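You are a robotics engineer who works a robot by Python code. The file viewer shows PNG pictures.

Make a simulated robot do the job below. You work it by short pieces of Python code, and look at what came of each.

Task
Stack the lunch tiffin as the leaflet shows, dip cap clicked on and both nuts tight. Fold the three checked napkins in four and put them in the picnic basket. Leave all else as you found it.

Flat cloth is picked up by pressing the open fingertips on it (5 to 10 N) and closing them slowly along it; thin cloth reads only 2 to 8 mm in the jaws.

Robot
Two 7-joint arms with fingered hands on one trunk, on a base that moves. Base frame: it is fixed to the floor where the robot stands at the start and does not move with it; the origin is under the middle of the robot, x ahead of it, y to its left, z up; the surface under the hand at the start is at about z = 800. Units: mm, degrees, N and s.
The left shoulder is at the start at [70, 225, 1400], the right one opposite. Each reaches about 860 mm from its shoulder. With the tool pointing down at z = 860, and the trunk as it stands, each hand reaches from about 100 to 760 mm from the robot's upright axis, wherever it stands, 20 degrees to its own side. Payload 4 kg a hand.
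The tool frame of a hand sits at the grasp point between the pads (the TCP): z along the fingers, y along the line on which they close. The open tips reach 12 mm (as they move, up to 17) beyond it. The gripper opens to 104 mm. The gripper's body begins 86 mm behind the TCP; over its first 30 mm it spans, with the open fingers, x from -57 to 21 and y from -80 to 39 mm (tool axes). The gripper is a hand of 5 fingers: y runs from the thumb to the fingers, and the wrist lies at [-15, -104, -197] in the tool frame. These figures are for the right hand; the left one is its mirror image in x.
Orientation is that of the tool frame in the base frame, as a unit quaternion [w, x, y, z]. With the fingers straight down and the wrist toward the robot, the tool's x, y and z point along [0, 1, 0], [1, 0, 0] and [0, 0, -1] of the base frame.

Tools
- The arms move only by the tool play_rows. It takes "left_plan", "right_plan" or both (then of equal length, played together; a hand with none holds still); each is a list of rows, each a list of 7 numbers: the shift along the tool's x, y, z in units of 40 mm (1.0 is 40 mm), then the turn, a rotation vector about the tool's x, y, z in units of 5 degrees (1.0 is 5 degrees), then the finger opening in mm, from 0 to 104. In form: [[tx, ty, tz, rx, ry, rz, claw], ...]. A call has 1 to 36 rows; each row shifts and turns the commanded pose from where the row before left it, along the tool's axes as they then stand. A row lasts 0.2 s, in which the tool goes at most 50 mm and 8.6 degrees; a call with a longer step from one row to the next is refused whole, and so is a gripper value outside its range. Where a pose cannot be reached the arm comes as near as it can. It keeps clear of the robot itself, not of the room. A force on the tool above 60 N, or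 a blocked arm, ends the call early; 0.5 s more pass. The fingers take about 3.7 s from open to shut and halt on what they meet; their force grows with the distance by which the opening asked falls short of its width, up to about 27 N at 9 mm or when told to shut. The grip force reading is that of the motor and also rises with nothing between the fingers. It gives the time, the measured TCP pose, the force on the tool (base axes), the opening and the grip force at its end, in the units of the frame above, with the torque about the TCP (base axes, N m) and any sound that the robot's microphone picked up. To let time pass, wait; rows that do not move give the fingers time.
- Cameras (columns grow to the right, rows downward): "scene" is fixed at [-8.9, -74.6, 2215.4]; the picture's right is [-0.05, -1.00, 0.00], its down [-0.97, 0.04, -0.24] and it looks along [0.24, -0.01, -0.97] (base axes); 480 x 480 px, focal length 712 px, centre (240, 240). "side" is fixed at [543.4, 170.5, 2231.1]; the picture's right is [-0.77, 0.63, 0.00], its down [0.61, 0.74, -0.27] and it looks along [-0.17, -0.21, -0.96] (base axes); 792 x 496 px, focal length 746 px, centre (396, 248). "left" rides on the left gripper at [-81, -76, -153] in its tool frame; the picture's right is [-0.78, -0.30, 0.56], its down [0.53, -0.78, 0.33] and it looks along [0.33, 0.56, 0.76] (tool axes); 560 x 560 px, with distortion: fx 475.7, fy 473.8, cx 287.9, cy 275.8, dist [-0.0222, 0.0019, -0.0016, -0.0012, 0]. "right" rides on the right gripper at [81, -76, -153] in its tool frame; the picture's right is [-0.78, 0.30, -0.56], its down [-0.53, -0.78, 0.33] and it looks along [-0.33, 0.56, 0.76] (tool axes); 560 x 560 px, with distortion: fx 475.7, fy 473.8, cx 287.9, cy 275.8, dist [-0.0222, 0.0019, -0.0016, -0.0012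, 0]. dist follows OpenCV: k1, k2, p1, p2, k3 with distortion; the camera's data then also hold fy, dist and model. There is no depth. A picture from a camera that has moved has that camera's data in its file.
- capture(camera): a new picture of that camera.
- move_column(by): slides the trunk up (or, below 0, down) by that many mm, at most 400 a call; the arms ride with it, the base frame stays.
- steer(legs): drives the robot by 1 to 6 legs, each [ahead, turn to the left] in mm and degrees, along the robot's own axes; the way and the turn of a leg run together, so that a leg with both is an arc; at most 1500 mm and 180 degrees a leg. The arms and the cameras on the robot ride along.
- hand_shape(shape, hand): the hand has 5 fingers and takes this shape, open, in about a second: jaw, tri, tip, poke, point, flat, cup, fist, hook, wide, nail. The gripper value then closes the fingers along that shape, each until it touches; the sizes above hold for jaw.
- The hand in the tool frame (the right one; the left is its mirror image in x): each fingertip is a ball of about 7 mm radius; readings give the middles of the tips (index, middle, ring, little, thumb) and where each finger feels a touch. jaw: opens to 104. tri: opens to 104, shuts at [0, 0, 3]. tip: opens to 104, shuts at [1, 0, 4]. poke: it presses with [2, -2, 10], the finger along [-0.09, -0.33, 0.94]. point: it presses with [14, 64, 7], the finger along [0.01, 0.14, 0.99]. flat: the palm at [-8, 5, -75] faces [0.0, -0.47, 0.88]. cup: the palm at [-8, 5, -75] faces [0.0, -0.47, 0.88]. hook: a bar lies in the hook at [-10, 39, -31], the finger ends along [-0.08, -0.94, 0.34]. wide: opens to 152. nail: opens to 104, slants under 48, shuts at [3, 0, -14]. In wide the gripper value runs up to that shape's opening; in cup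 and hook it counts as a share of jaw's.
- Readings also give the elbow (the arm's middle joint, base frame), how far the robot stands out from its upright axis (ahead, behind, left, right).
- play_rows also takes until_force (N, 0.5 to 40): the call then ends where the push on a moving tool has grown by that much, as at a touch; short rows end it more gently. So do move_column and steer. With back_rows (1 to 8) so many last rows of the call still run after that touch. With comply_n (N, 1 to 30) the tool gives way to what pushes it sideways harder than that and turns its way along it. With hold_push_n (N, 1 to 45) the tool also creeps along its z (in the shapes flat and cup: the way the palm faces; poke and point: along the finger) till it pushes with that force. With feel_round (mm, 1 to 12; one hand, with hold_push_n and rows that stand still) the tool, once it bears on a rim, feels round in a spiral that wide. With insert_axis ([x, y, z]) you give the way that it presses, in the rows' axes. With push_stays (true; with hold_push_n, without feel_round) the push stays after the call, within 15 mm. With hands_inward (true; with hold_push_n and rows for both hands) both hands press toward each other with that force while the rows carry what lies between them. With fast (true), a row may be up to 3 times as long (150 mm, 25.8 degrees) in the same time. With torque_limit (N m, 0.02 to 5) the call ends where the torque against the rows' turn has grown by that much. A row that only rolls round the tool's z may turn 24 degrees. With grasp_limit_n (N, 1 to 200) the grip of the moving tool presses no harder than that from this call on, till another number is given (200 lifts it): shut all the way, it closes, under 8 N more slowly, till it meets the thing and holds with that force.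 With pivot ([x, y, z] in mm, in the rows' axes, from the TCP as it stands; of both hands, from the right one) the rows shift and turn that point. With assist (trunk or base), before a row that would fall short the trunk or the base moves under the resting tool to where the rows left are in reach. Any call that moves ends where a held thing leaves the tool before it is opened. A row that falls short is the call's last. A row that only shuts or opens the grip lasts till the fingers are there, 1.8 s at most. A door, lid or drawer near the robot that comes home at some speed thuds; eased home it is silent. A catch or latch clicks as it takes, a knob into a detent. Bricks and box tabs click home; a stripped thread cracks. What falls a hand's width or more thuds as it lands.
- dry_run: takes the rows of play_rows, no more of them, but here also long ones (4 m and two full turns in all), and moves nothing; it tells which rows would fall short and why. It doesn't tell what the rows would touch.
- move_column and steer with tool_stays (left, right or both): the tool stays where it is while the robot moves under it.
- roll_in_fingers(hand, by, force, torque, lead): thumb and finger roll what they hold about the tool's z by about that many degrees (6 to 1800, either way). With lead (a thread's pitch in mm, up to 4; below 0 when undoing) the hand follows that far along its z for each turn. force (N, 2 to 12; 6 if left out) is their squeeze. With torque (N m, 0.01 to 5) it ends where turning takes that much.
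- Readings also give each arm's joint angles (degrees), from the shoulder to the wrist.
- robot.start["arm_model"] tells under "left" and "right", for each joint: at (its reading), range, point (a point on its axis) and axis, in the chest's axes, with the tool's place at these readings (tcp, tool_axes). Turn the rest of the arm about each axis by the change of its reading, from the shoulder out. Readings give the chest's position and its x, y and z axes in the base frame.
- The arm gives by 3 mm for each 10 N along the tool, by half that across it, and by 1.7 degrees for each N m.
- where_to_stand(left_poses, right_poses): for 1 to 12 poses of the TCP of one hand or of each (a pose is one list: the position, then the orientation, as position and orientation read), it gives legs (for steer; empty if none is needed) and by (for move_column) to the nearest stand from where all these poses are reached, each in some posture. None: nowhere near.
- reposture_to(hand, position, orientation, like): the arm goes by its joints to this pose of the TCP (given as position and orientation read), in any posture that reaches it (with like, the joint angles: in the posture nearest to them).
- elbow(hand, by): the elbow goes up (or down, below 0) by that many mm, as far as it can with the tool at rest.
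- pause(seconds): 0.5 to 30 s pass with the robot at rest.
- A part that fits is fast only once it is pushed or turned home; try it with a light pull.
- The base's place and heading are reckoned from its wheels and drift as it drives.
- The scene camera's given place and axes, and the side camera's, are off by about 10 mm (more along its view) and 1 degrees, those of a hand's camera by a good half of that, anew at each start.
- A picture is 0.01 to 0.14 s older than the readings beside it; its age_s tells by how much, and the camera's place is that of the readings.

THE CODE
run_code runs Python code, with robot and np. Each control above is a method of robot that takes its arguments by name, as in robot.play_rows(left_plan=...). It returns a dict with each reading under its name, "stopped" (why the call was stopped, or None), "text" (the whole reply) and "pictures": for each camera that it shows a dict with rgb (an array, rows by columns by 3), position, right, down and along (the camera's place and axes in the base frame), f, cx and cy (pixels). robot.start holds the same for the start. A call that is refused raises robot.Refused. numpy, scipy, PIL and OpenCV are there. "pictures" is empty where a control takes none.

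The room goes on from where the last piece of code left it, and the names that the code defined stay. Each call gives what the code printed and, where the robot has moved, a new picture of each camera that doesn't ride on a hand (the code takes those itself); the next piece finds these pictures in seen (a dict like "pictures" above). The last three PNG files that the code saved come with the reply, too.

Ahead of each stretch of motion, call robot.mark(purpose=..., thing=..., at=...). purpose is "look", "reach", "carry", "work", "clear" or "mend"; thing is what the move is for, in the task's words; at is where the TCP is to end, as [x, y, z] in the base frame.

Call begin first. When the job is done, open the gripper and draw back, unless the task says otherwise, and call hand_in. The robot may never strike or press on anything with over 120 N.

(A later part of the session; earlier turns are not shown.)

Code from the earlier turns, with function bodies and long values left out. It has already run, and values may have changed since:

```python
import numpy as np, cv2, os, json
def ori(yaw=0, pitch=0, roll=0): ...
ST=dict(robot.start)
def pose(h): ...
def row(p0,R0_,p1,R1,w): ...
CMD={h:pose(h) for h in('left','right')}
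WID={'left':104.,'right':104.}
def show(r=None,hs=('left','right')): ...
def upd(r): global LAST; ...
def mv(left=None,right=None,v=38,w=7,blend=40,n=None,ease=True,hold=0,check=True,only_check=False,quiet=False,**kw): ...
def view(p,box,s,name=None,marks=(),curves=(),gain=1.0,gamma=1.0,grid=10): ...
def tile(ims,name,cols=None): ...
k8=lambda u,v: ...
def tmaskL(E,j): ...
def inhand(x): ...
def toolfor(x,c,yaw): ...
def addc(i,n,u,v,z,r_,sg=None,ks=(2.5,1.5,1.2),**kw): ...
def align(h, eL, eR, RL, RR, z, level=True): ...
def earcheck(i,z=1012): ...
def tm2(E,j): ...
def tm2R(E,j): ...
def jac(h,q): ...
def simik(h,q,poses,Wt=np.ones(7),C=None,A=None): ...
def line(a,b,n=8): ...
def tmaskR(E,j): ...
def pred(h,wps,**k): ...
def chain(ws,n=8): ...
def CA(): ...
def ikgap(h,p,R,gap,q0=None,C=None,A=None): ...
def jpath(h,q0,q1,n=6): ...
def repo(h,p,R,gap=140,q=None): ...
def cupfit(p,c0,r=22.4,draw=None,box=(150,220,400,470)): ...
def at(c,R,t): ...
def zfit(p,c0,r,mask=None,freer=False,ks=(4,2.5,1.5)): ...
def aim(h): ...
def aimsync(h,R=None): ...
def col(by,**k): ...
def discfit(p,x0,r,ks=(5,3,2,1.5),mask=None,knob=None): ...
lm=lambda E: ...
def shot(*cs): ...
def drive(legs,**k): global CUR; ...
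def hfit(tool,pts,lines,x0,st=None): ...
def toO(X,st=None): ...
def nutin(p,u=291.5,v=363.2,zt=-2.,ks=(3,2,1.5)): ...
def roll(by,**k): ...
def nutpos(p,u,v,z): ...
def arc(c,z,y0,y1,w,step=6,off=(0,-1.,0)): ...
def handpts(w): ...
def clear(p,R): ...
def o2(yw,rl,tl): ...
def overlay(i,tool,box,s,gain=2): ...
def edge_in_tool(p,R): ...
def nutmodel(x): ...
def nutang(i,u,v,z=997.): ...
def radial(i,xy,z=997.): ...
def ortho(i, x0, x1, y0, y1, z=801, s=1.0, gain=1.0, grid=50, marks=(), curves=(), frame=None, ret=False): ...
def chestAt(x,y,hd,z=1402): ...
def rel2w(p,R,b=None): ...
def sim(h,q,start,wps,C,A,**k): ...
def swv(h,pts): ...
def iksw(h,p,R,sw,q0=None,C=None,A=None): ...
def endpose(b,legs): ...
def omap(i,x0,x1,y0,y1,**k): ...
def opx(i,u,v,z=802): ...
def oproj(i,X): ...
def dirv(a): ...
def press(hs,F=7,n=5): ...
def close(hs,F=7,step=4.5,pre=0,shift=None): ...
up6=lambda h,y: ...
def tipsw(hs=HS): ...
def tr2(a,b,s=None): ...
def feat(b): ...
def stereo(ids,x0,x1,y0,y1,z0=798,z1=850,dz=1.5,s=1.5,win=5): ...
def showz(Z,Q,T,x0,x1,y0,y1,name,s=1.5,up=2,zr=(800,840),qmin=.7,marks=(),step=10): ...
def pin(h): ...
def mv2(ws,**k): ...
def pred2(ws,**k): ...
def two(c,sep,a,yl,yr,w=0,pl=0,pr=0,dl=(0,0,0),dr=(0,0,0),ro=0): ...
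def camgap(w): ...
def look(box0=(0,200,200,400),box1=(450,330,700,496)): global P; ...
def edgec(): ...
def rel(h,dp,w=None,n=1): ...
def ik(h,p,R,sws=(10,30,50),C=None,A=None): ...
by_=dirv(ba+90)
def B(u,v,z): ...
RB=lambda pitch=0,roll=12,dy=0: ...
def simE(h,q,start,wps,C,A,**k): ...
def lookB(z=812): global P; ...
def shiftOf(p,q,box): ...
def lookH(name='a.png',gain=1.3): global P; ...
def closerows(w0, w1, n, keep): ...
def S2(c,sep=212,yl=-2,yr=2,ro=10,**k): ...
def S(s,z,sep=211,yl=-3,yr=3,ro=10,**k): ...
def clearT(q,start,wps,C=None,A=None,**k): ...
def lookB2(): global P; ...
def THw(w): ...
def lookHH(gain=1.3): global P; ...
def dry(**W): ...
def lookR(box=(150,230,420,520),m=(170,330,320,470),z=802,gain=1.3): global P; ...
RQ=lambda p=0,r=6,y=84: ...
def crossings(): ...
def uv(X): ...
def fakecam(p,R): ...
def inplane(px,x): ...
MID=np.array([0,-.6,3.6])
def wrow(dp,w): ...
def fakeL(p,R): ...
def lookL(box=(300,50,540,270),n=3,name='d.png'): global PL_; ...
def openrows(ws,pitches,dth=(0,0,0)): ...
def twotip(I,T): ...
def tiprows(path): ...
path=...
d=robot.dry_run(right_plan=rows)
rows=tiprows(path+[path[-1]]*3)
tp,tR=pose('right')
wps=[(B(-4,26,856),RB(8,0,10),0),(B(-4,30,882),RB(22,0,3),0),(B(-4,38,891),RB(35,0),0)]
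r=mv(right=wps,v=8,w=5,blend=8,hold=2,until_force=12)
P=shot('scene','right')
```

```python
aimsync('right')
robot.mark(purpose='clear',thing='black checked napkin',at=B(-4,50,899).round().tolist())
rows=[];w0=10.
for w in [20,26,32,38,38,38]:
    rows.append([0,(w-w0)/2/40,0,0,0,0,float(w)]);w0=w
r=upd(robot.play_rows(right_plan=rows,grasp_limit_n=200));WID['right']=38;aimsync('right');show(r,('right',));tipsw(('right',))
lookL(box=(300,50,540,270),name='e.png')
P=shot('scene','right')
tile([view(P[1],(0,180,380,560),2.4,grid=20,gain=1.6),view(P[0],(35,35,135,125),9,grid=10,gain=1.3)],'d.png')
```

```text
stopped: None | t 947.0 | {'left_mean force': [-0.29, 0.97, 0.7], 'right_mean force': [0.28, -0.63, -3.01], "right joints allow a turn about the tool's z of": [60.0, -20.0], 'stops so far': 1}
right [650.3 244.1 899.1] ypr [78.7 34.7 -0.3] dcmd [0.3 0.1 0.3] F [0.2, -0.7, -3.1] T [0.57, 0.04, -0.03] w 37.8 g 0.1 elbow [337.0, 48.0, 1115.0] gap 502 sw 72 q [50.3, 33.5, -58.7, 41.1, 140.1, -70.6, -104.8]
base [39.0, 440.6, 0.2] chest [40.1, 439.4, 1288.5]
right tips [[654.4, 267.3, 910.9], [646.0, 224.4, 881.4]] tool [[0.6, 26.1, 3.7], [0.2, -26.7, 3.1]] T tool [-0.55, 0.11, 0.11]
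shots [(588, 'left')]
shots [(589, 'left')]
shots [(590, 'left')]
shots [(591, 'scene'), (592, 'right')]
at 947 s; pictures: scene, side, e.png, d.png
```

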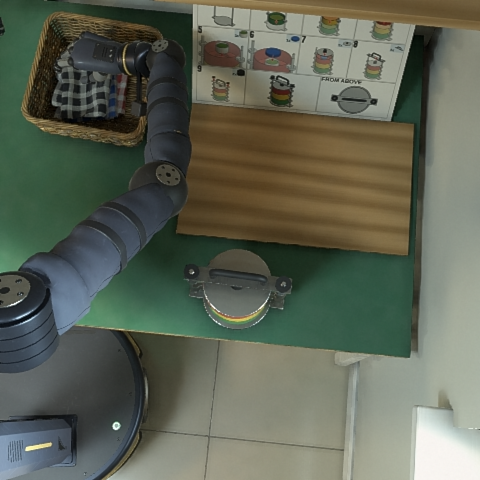

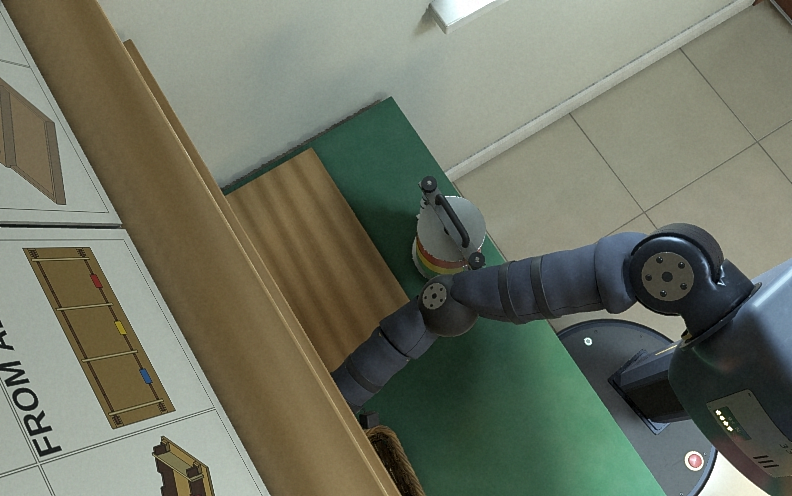

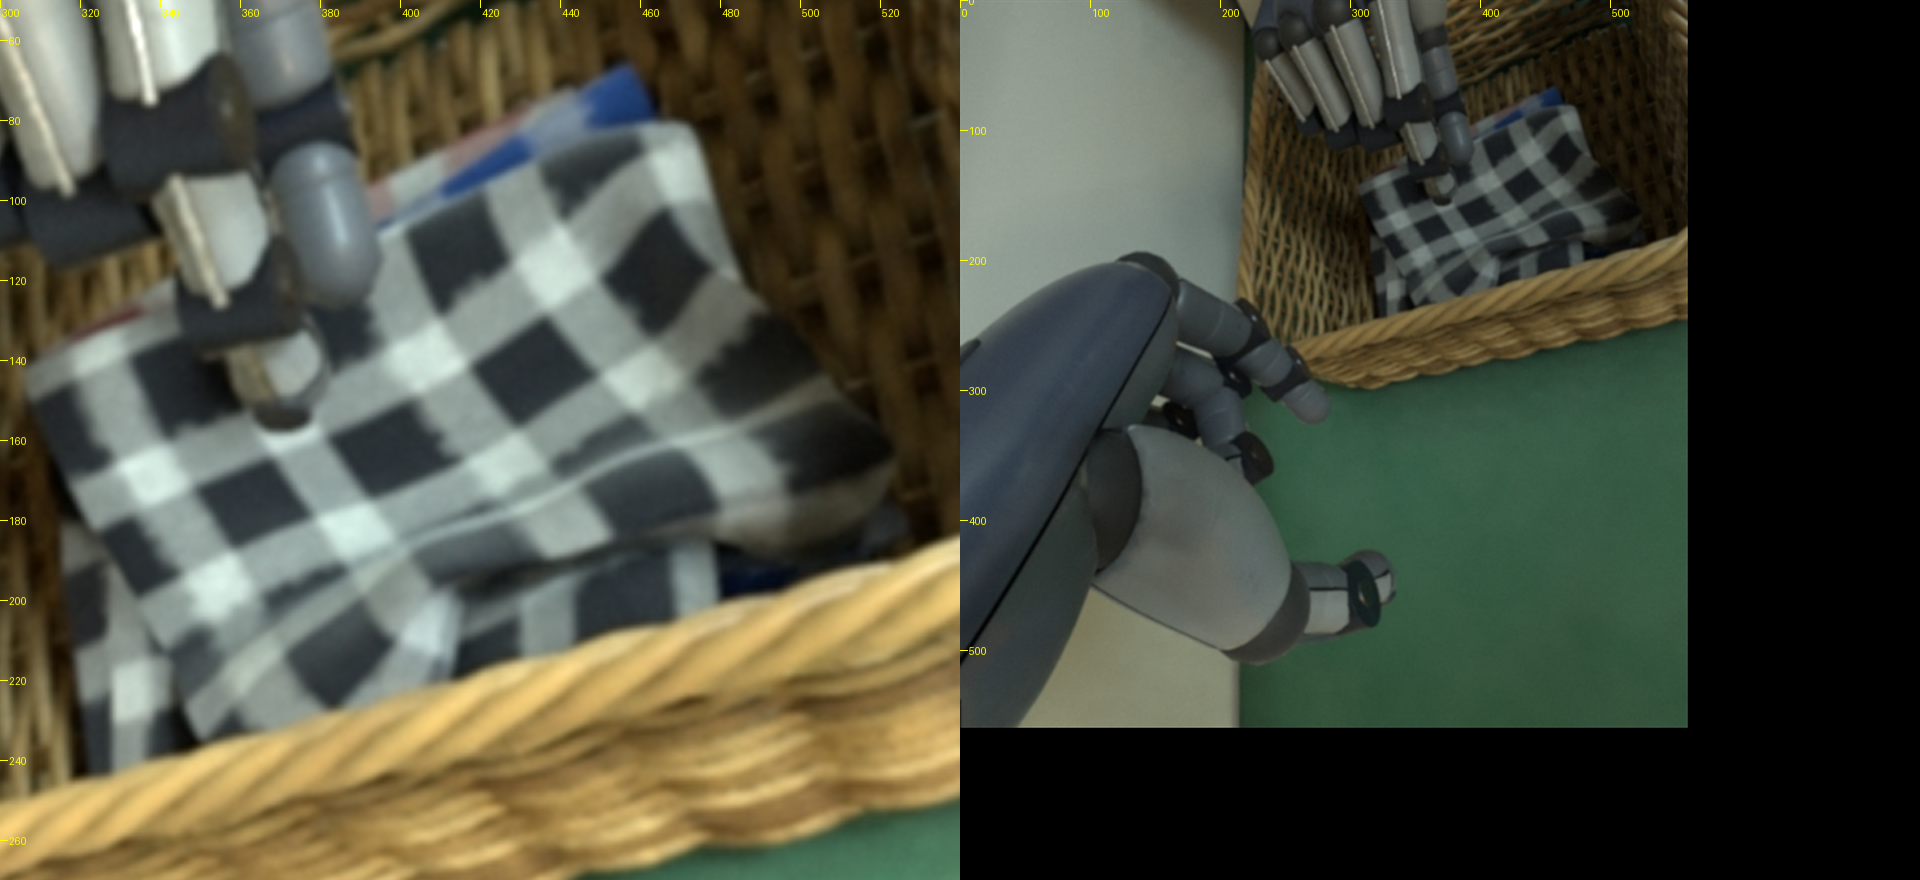

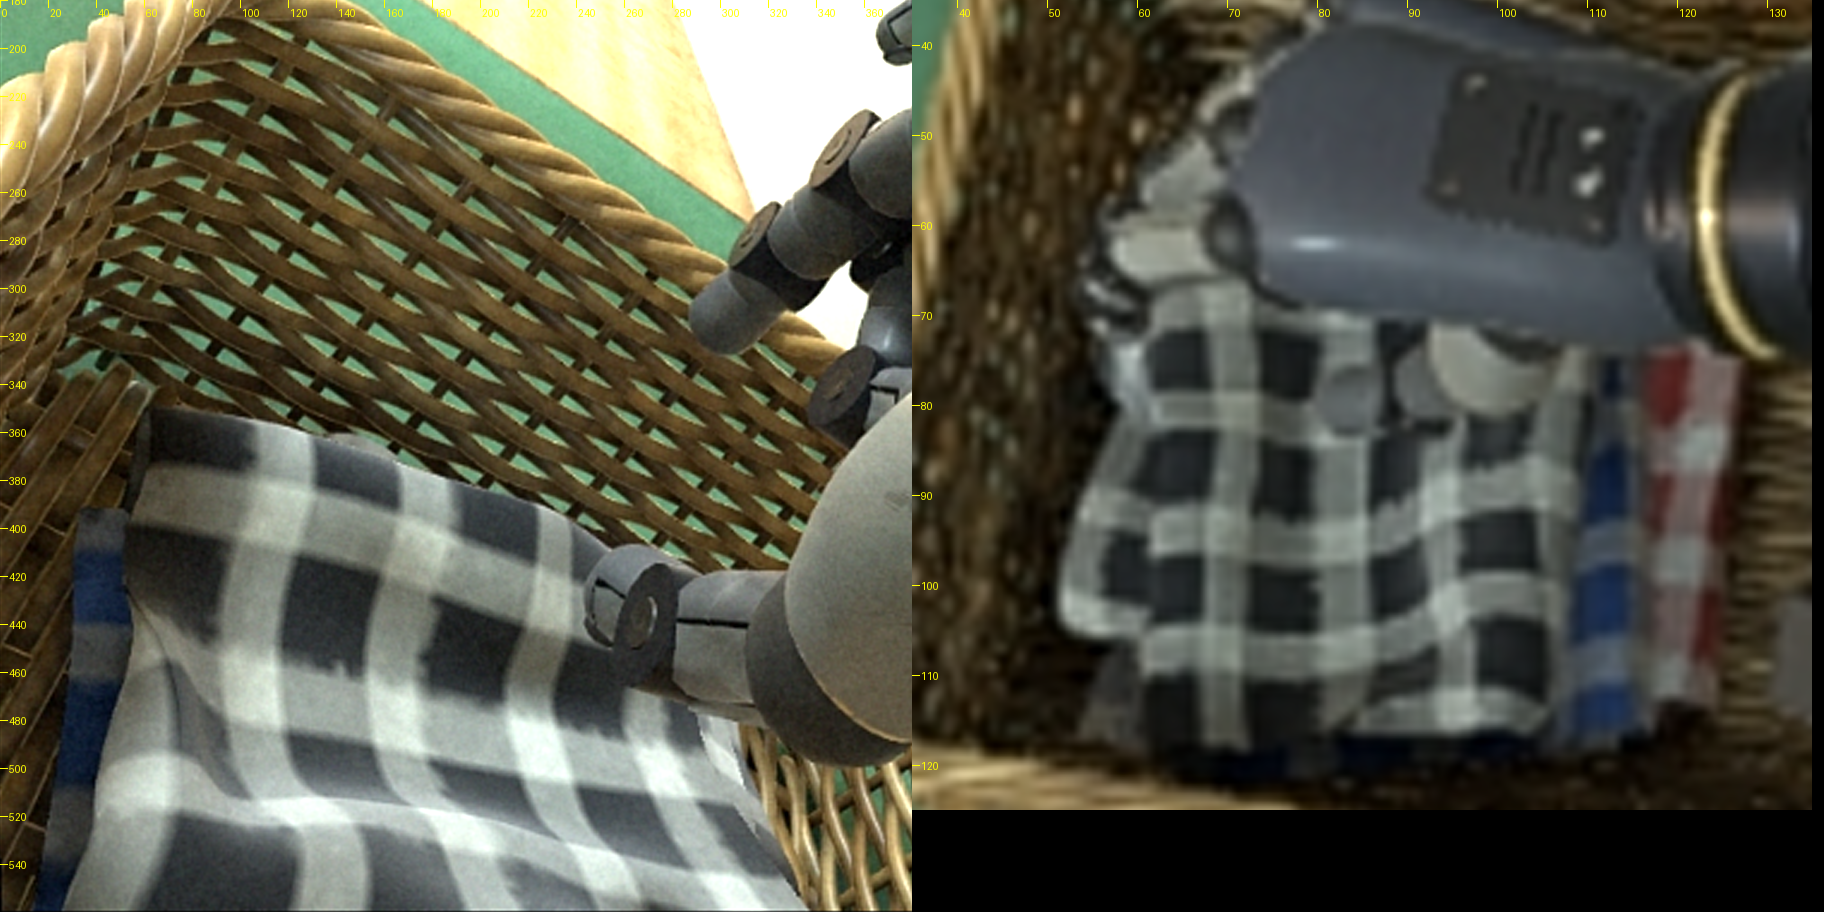

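```python
fl=[[B(u,v,0) for u,v in((-95,-95),(-95,95),(95,95),(95,-95),(-95,-95))]]
tile([omap(i,560,760,140,330,z=835,s=3.2,grid=20,curves=fl,gain=g_) for i,g_ in((590,1.9),(591,1.3),(592,1.5))],'b.png')
Z,Q,T=stereo([592,590],570,740,160,300,z0=815,z1=870,dz=1,s=2,win=4)
showz(Z,Q,T,570,740,160,300,'c.png',s=2,zr=(820,860),up=2,qmin=.65)
```

```text
at 947 s; pictures: b.png, c.png
```

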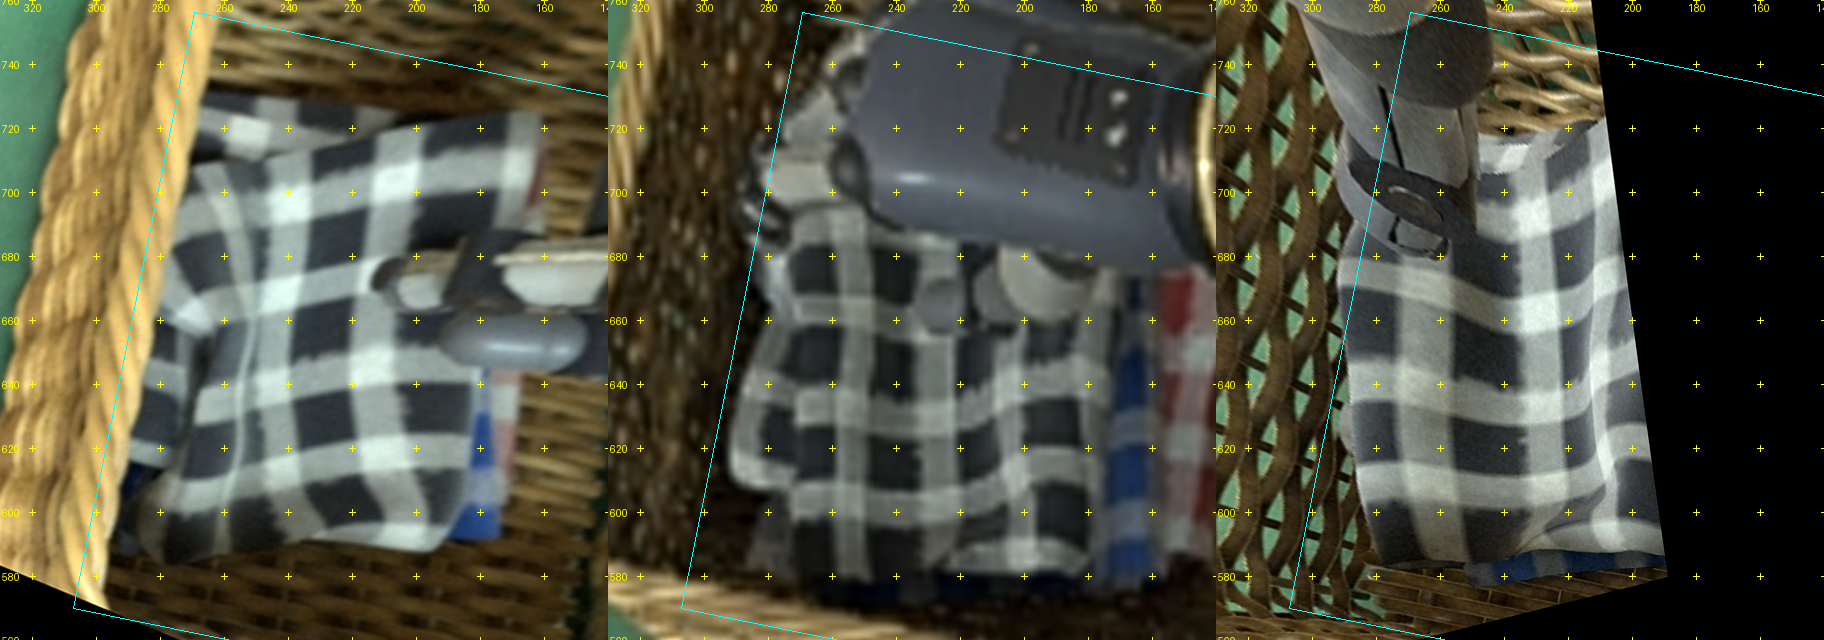

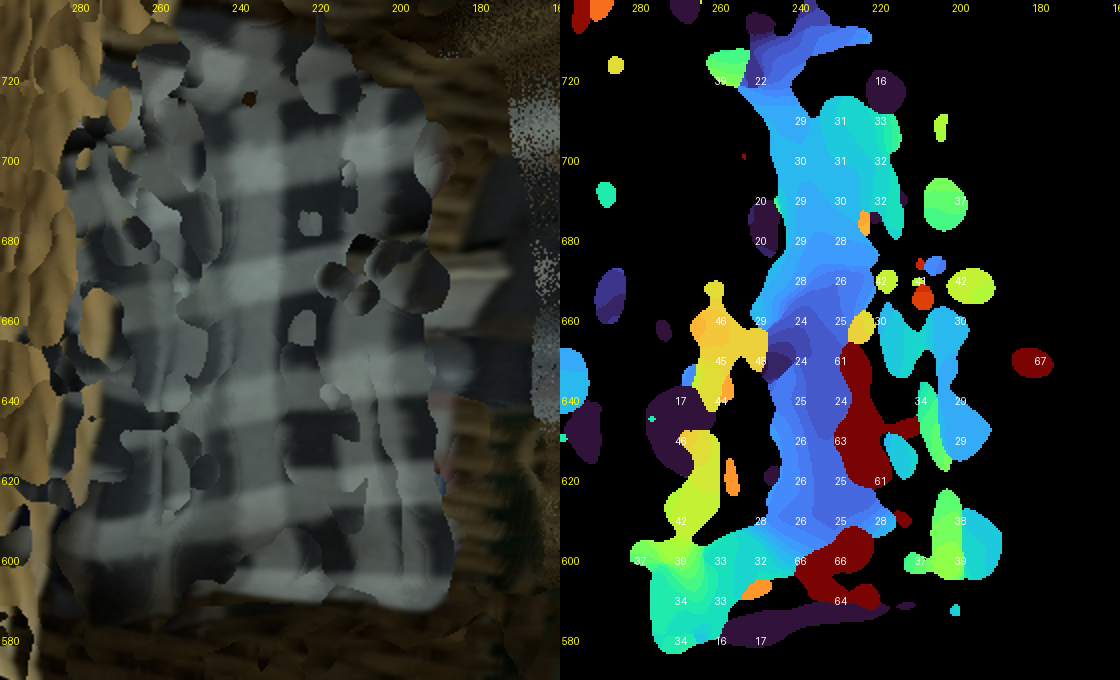

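```python
aimsync('right')
R1=RB(6,0)
g=at(B(-20,68,840.5),R1,MID)
wps=[(at(B(-17,64,880),RB(12,0),MID),RB(12,0),28),(at(B(-20,68,864),R1,MID),R1,26),(g,R1,26)]
robot.mark(purpose='mend',thing='black checked napkin',at=g.round().tolist())
r=mv(right=wps,v=12,w=6,blend=8,hold=2,until_force=8)
tp,tR=pose('right');print([uv(tp+tR@np.array(ST['right_fingertips'][k])) for k in(0,4)])
P=shot('scene','right')
tile([view(P[1],(60,170,440,550),2.4,grid=20,gain=1.6),view(P[0],(35,35,135,125),9,grid=10,gain=1.3)],'d.png')
Z,Q,T=stereo([592,P[1]['id']],570,700,190,300,z0=815,z1=865,dz=1,s=2,win=4)
showz(Z,Q,T,570,700,190,300,'c.png',s=2,zr=(820,860),up=3,qmin=.65,marks=[tp+tR@np.array(ST['right_fingertips'][k]) for k in(0,4)])
```

```text
stopped: None | t 950.3 | {'left_mean force': [-0.27, 0.97, 0.72], 'right_mean force': [-0.06, 1.56, 0.6], "right joints allow a turn about the tool's z of": [30.0, -40.0], 'stops so far': 1}
right [638.4 265.9 844. ] ypr [78.4  6.1  0.1] dcmd [ 0.4  0.1 -0.1] F [-0.2, 1.5, 0.7] T [-0.26, 0.05, 0.02] w 24.9 g 0.0 elbow [353.0, 46.0, 1140.0] gap 502 sw 83 q [57.7, 34.3, -77.6, 56.5, 116.4, -52.3, -78.6]
base [39.0, 440.6, 0.2] chest [40.1, 439.4, 1288.3]
[[-19.8, 88.9, 842.4], [-19.6, 47.3, 839.1]]
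shots [(593, 'scene'), (594, 'right')]
at 950 s; pictures: scene, side, d.png, c.png
```

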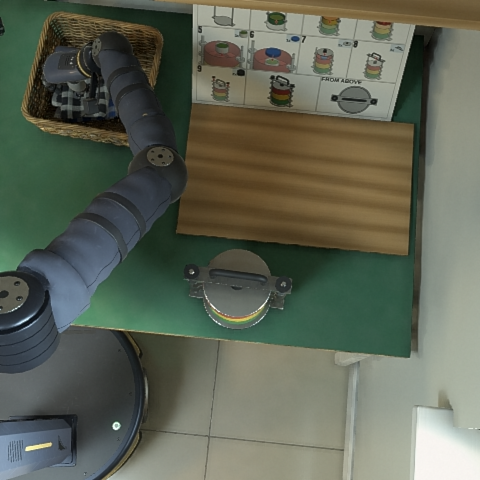

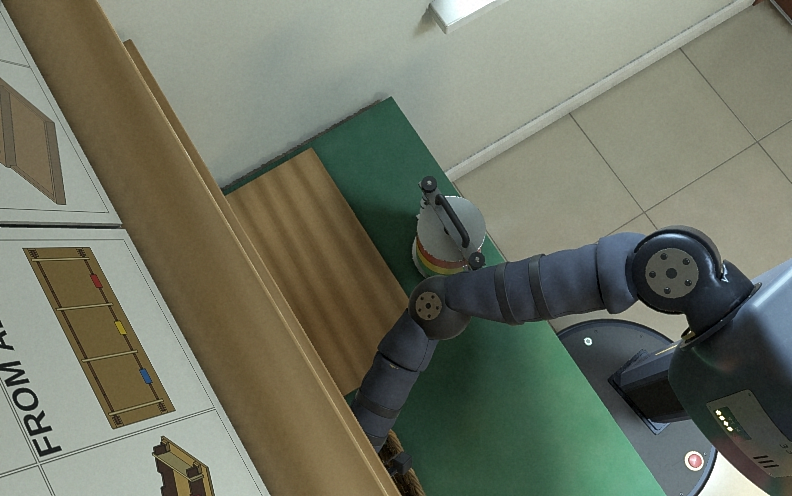

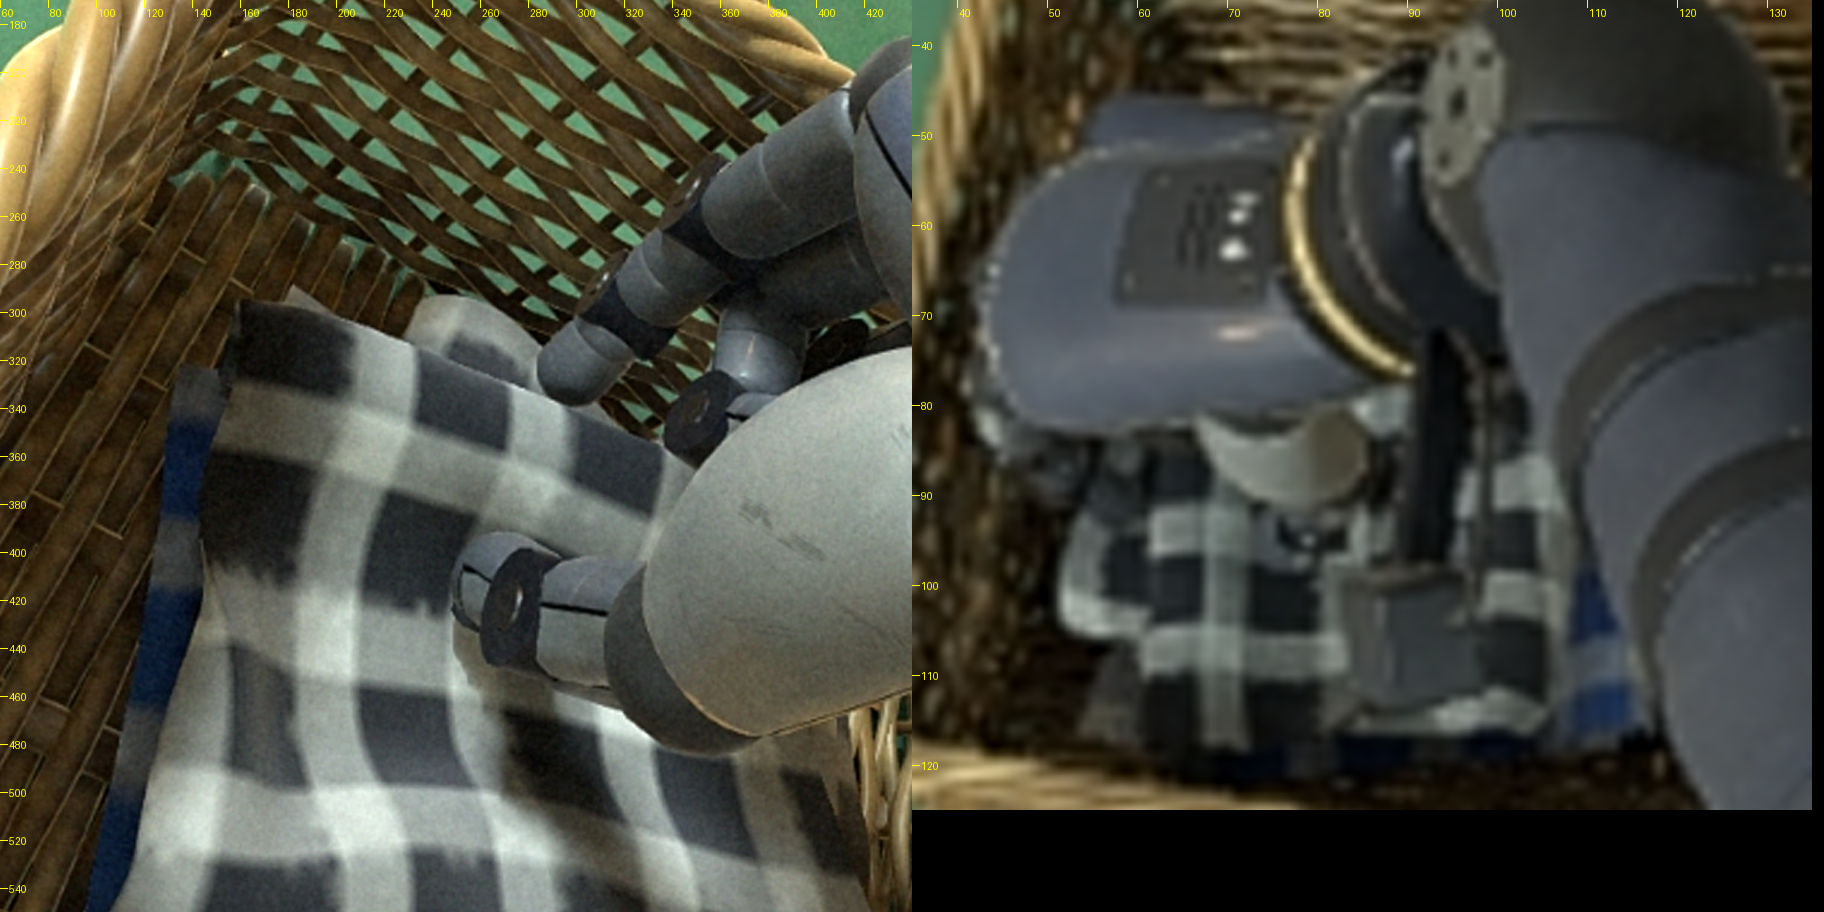

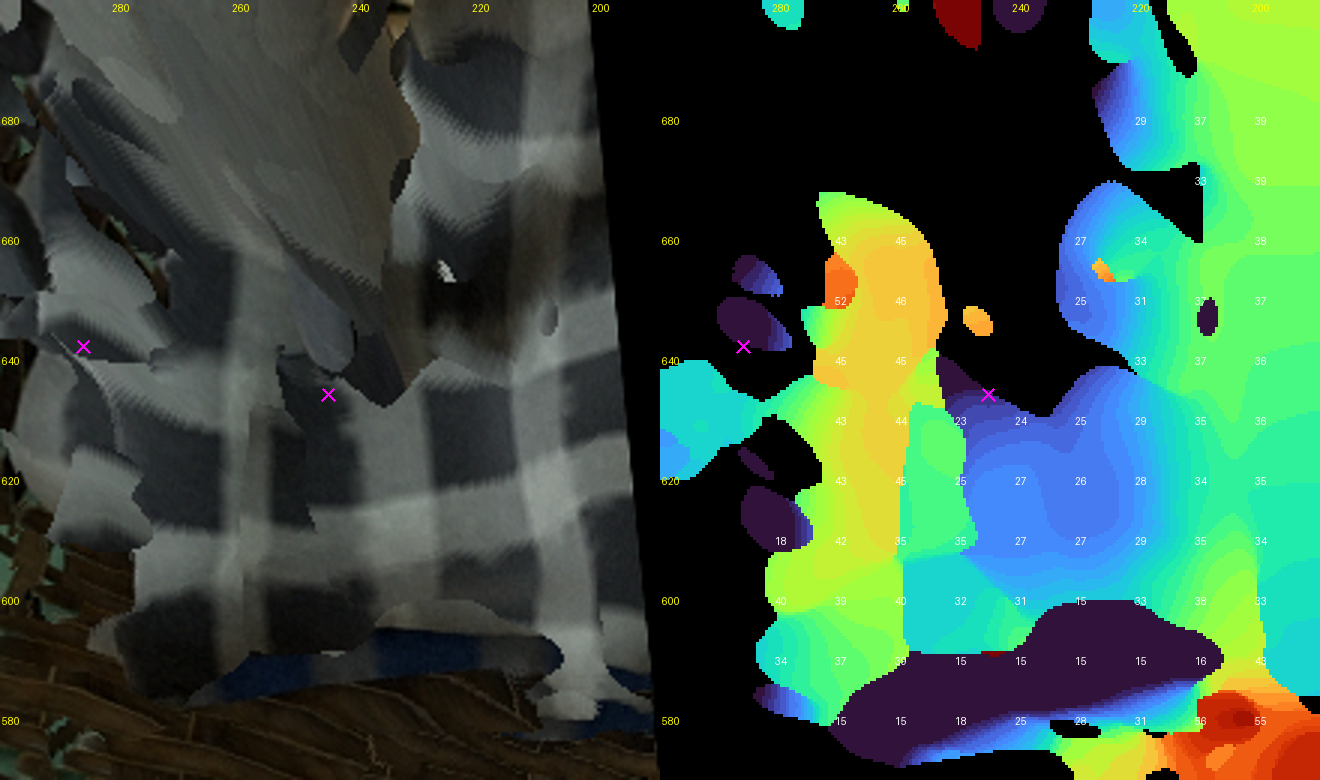

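```python
aimsync('right');tp,tR=pose('right')
robot.mark(purpose='mend',thing='black checked napkin',at=B(-2,58,868).round().tolist())
rows=[wrow([0,0,-3],26)]+[wrow(-by_*.7,w) for w in (21,16,11,6,0)]+[wrow([0,0,0],0)]*2
r=upd(robot.play_rows(right_plan=rows,grasp_limit_n=9));WID['right']=0;aimsync('right');show(r,('right',))
assert ST['right_grip_force']>4 and ST['right_width']>3
wps=[(B(-16,60,856),RB(10,0),0),(B(-6,56,869),RB(16,0),0),(B(-2,58,868),RB(20,0),0)]
r=mv(right=wps,v=6,w=4,blend=6,hold=4)
lookL(box=(300,50,540,270),name='e.png')
P=shot('scene','right')
tile([view(P[1],(40,170,420,550),2.4,grid=20,gain=1.6),view(P[0],(35,35,135,125),9,grid=10,gain=1.3)],'d.png')
```

```text
stopped: None | t 952.9 | {'left_mean force': [-0.24, 1.01, 0.75], 'right_mean force': [2.01, 0.13, -0.76], "right joints allow a turn about the tool's z of": [30.0, -40.0], 'stops so far': 1}
right [637.5 262.5 840.9] ypr [78.4  6.1  0.1] dcmd [-0.4  0.  -0.8] F [2.2, -0.1, -0.9] T [0.11, 0.41, 0.21] w 14.4 g 9.1 elbow [352.0, 46.0, 1139.0] gap 502 sw 83 q [57.2, 34.3, -77.3, 56.0, 116.4, -52.5, -79.4]
base [39.0, 440.6, 0.2] chest [40.1, 439.4, 1288.3]
stopped: None | t 955.4 | {'left_mean force': [-0.27, 0.98, 0.78], 'right_mean force': [-1.48, -0.2, -1.57], "right joints allow a turn about the tool's z of": [40.0, -20.0], 'stops so far': 1}
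right [653.  252.9 867.1] ypr [78.5 19.8 -0.1] dcmd [-0.6  0.7 -0.9] F [-1.5, -0.1, -1.6] T [0.16, -0.11, -0.16] w 14.4 g 9.5 elbow [346.0, 50.0, 1124.0] gap 505 sw 76 q [53.4, 33.3, -66.0, 46.8, 128.0, -61.2, -94.3]
base [39.0, 440.6, 0.2] chest [40.2, 439.4, 1288.3]
shots [(595, 'left')]
shots [(596, 'left')]
shots [(597, 'left')]
shots [(598, 'scene'), (599, 'right')]
at 956 s; pictures: scene, side, e.png, d.png
```

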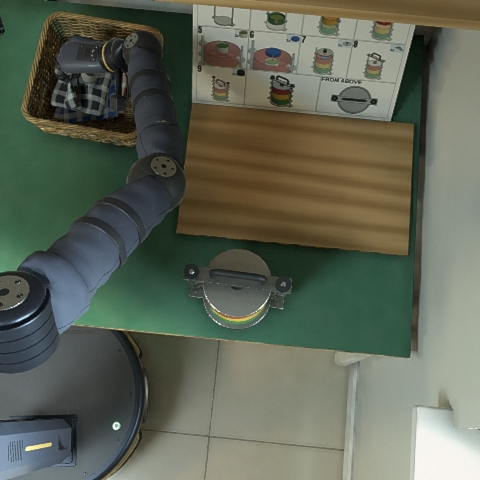

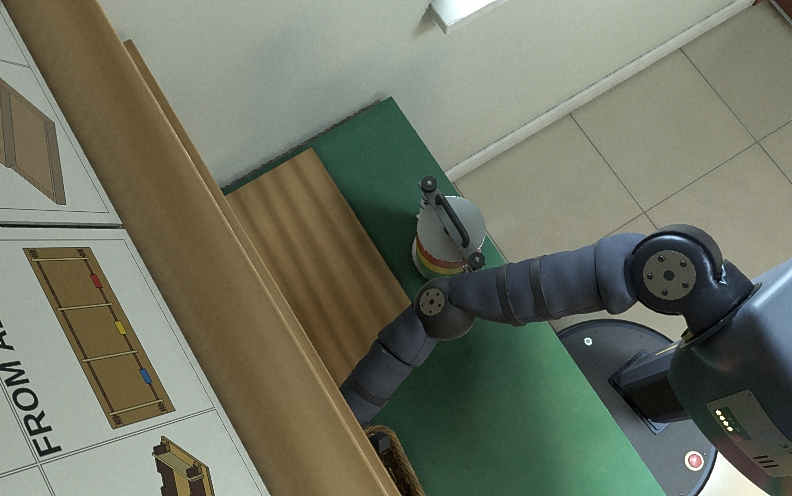

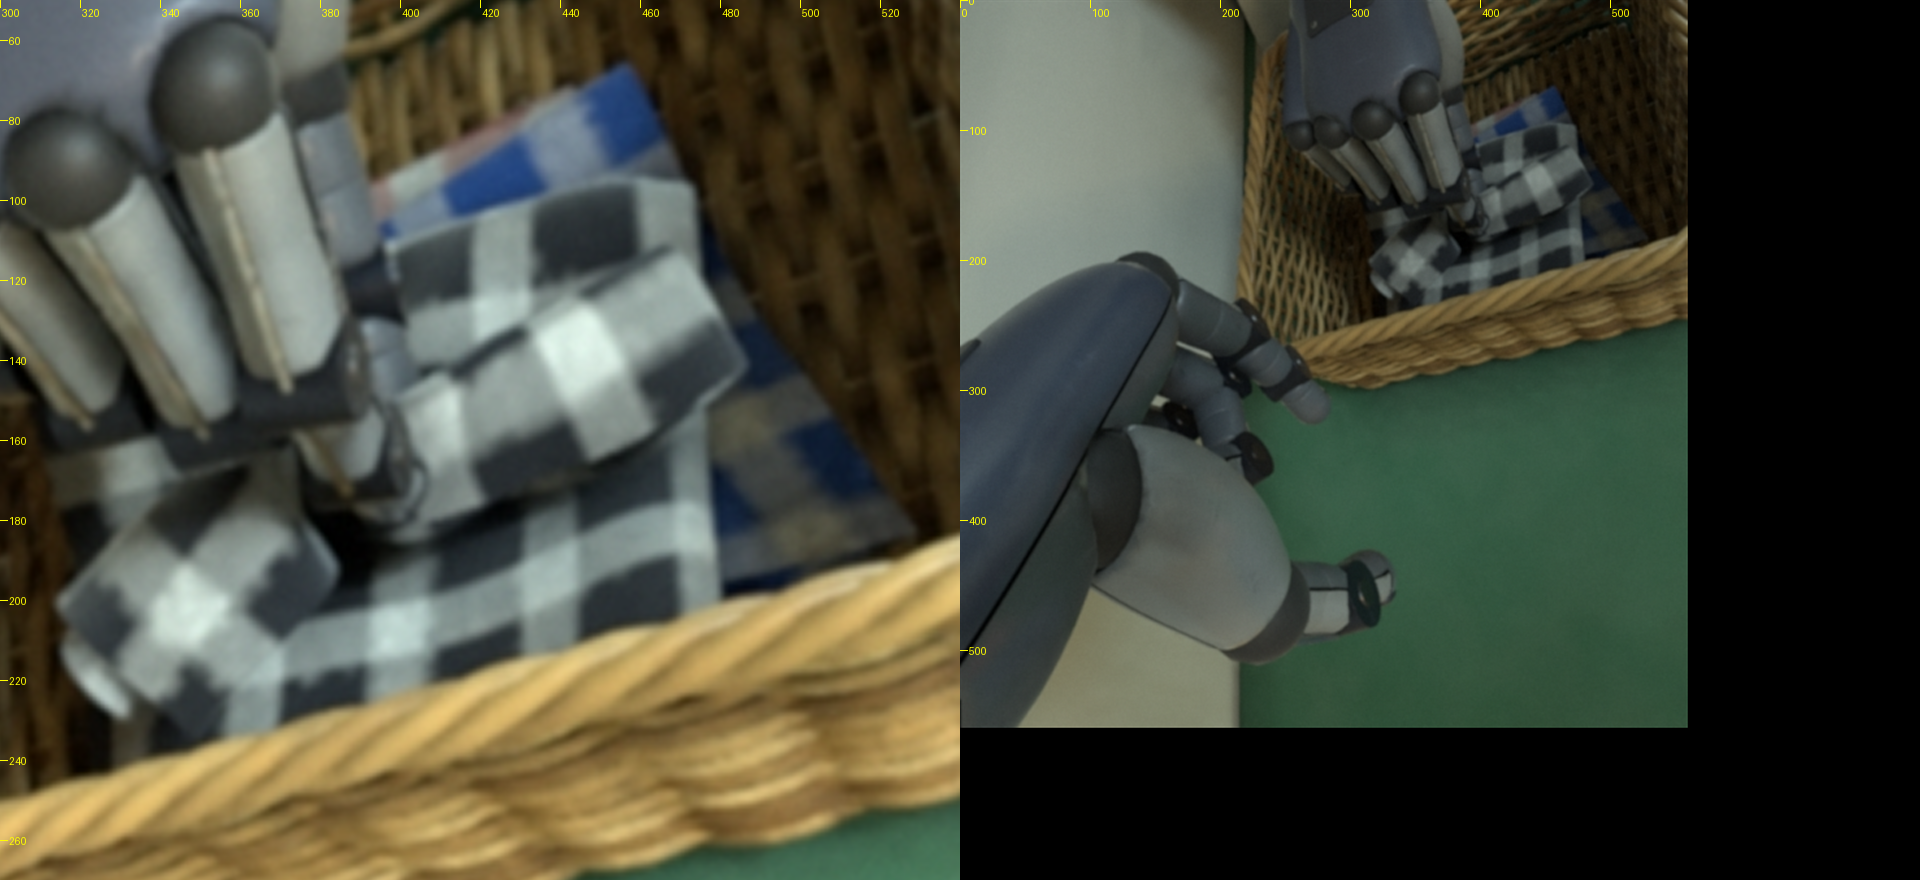

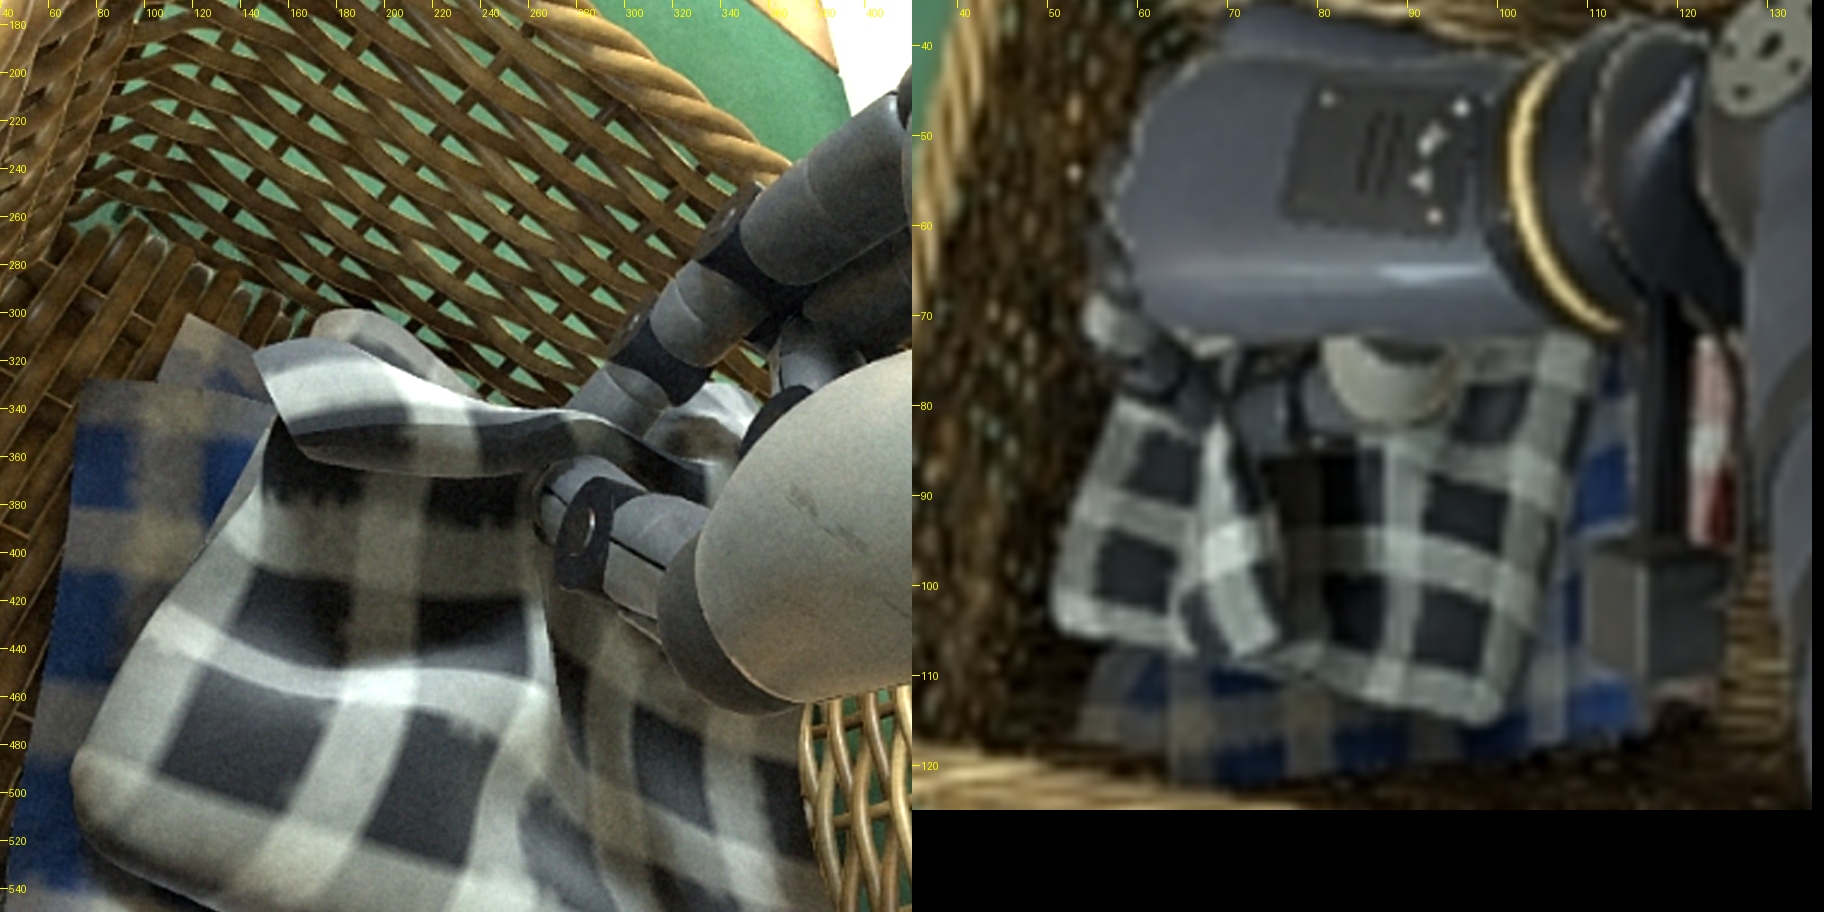

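```python
for z in (835,850): print('far corner',uv(opx(597,350,236,z)))
aimsync('right')
wps=[(B(-1,63,852),RB(16,0),0),(B(-1,62,841),RB(8,0),0),(B(-1,60,833),RB(3,0),0)]
robot.mark(purpose='mend',thing='black checked napkin',at=wps[-1][0].round().tolist())
r=mv(right=wps,v=5,w=3,blend=5,hold=3,until_force=7)
tp,tR=pose('right');print([uv(tp+tR@np.array(ST['right_fingertips'][k])) for k in(0,4)])
lookL(box=(300,50,540,270),name='e.png')
P=shot('scene','right')
tile([view(P[1],(40,170,420,550),2.4,grid=20,gain=1.6),view(P[0],(35,35,135,125),9,grid=10,gain=1.3)],'d.png')
```

```text
far corner [48.0, 86.8, 835.0]
far corner [40.9, 95.5, 850.0]
stopped: None | t 962.4 | {'left_mean force': [-0.26, 0.92, 0.8], 'right_mean force': [0.92, -0.18, -1.5], "right joints allow a turn about the tool's z of": [30.0, -20.0], 'stops so far': 1}
right [655.1 254.  832.8] ypr [78.4  3.3  0.2] dcmd [ 0.1  0.  -0.2] F [0.9, -0.2, -1.2] T [0.2, 0.07, 0.01] w 14.4 g 8.8 elbow [367.0, 67.0, 1140.0] gap 524 sw 84 q [59.1, 30.2, -78.3, 47.6, 116.0, -55.0, -81.6]
base [39.0, 440.6, 0.2] chest [40.1, 439.5, 1288.1]
[[-3.3, 68.1, 832.4], [-2.2, 51.7, 830.5]]
shots [(600, 'left')]
shots [(601, 'left')]
shots [(602, 'left')]
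shots [(603, 'scene'), (604, 'right')]
at 963 s; pictures: scene, side, e.png, d.png
```

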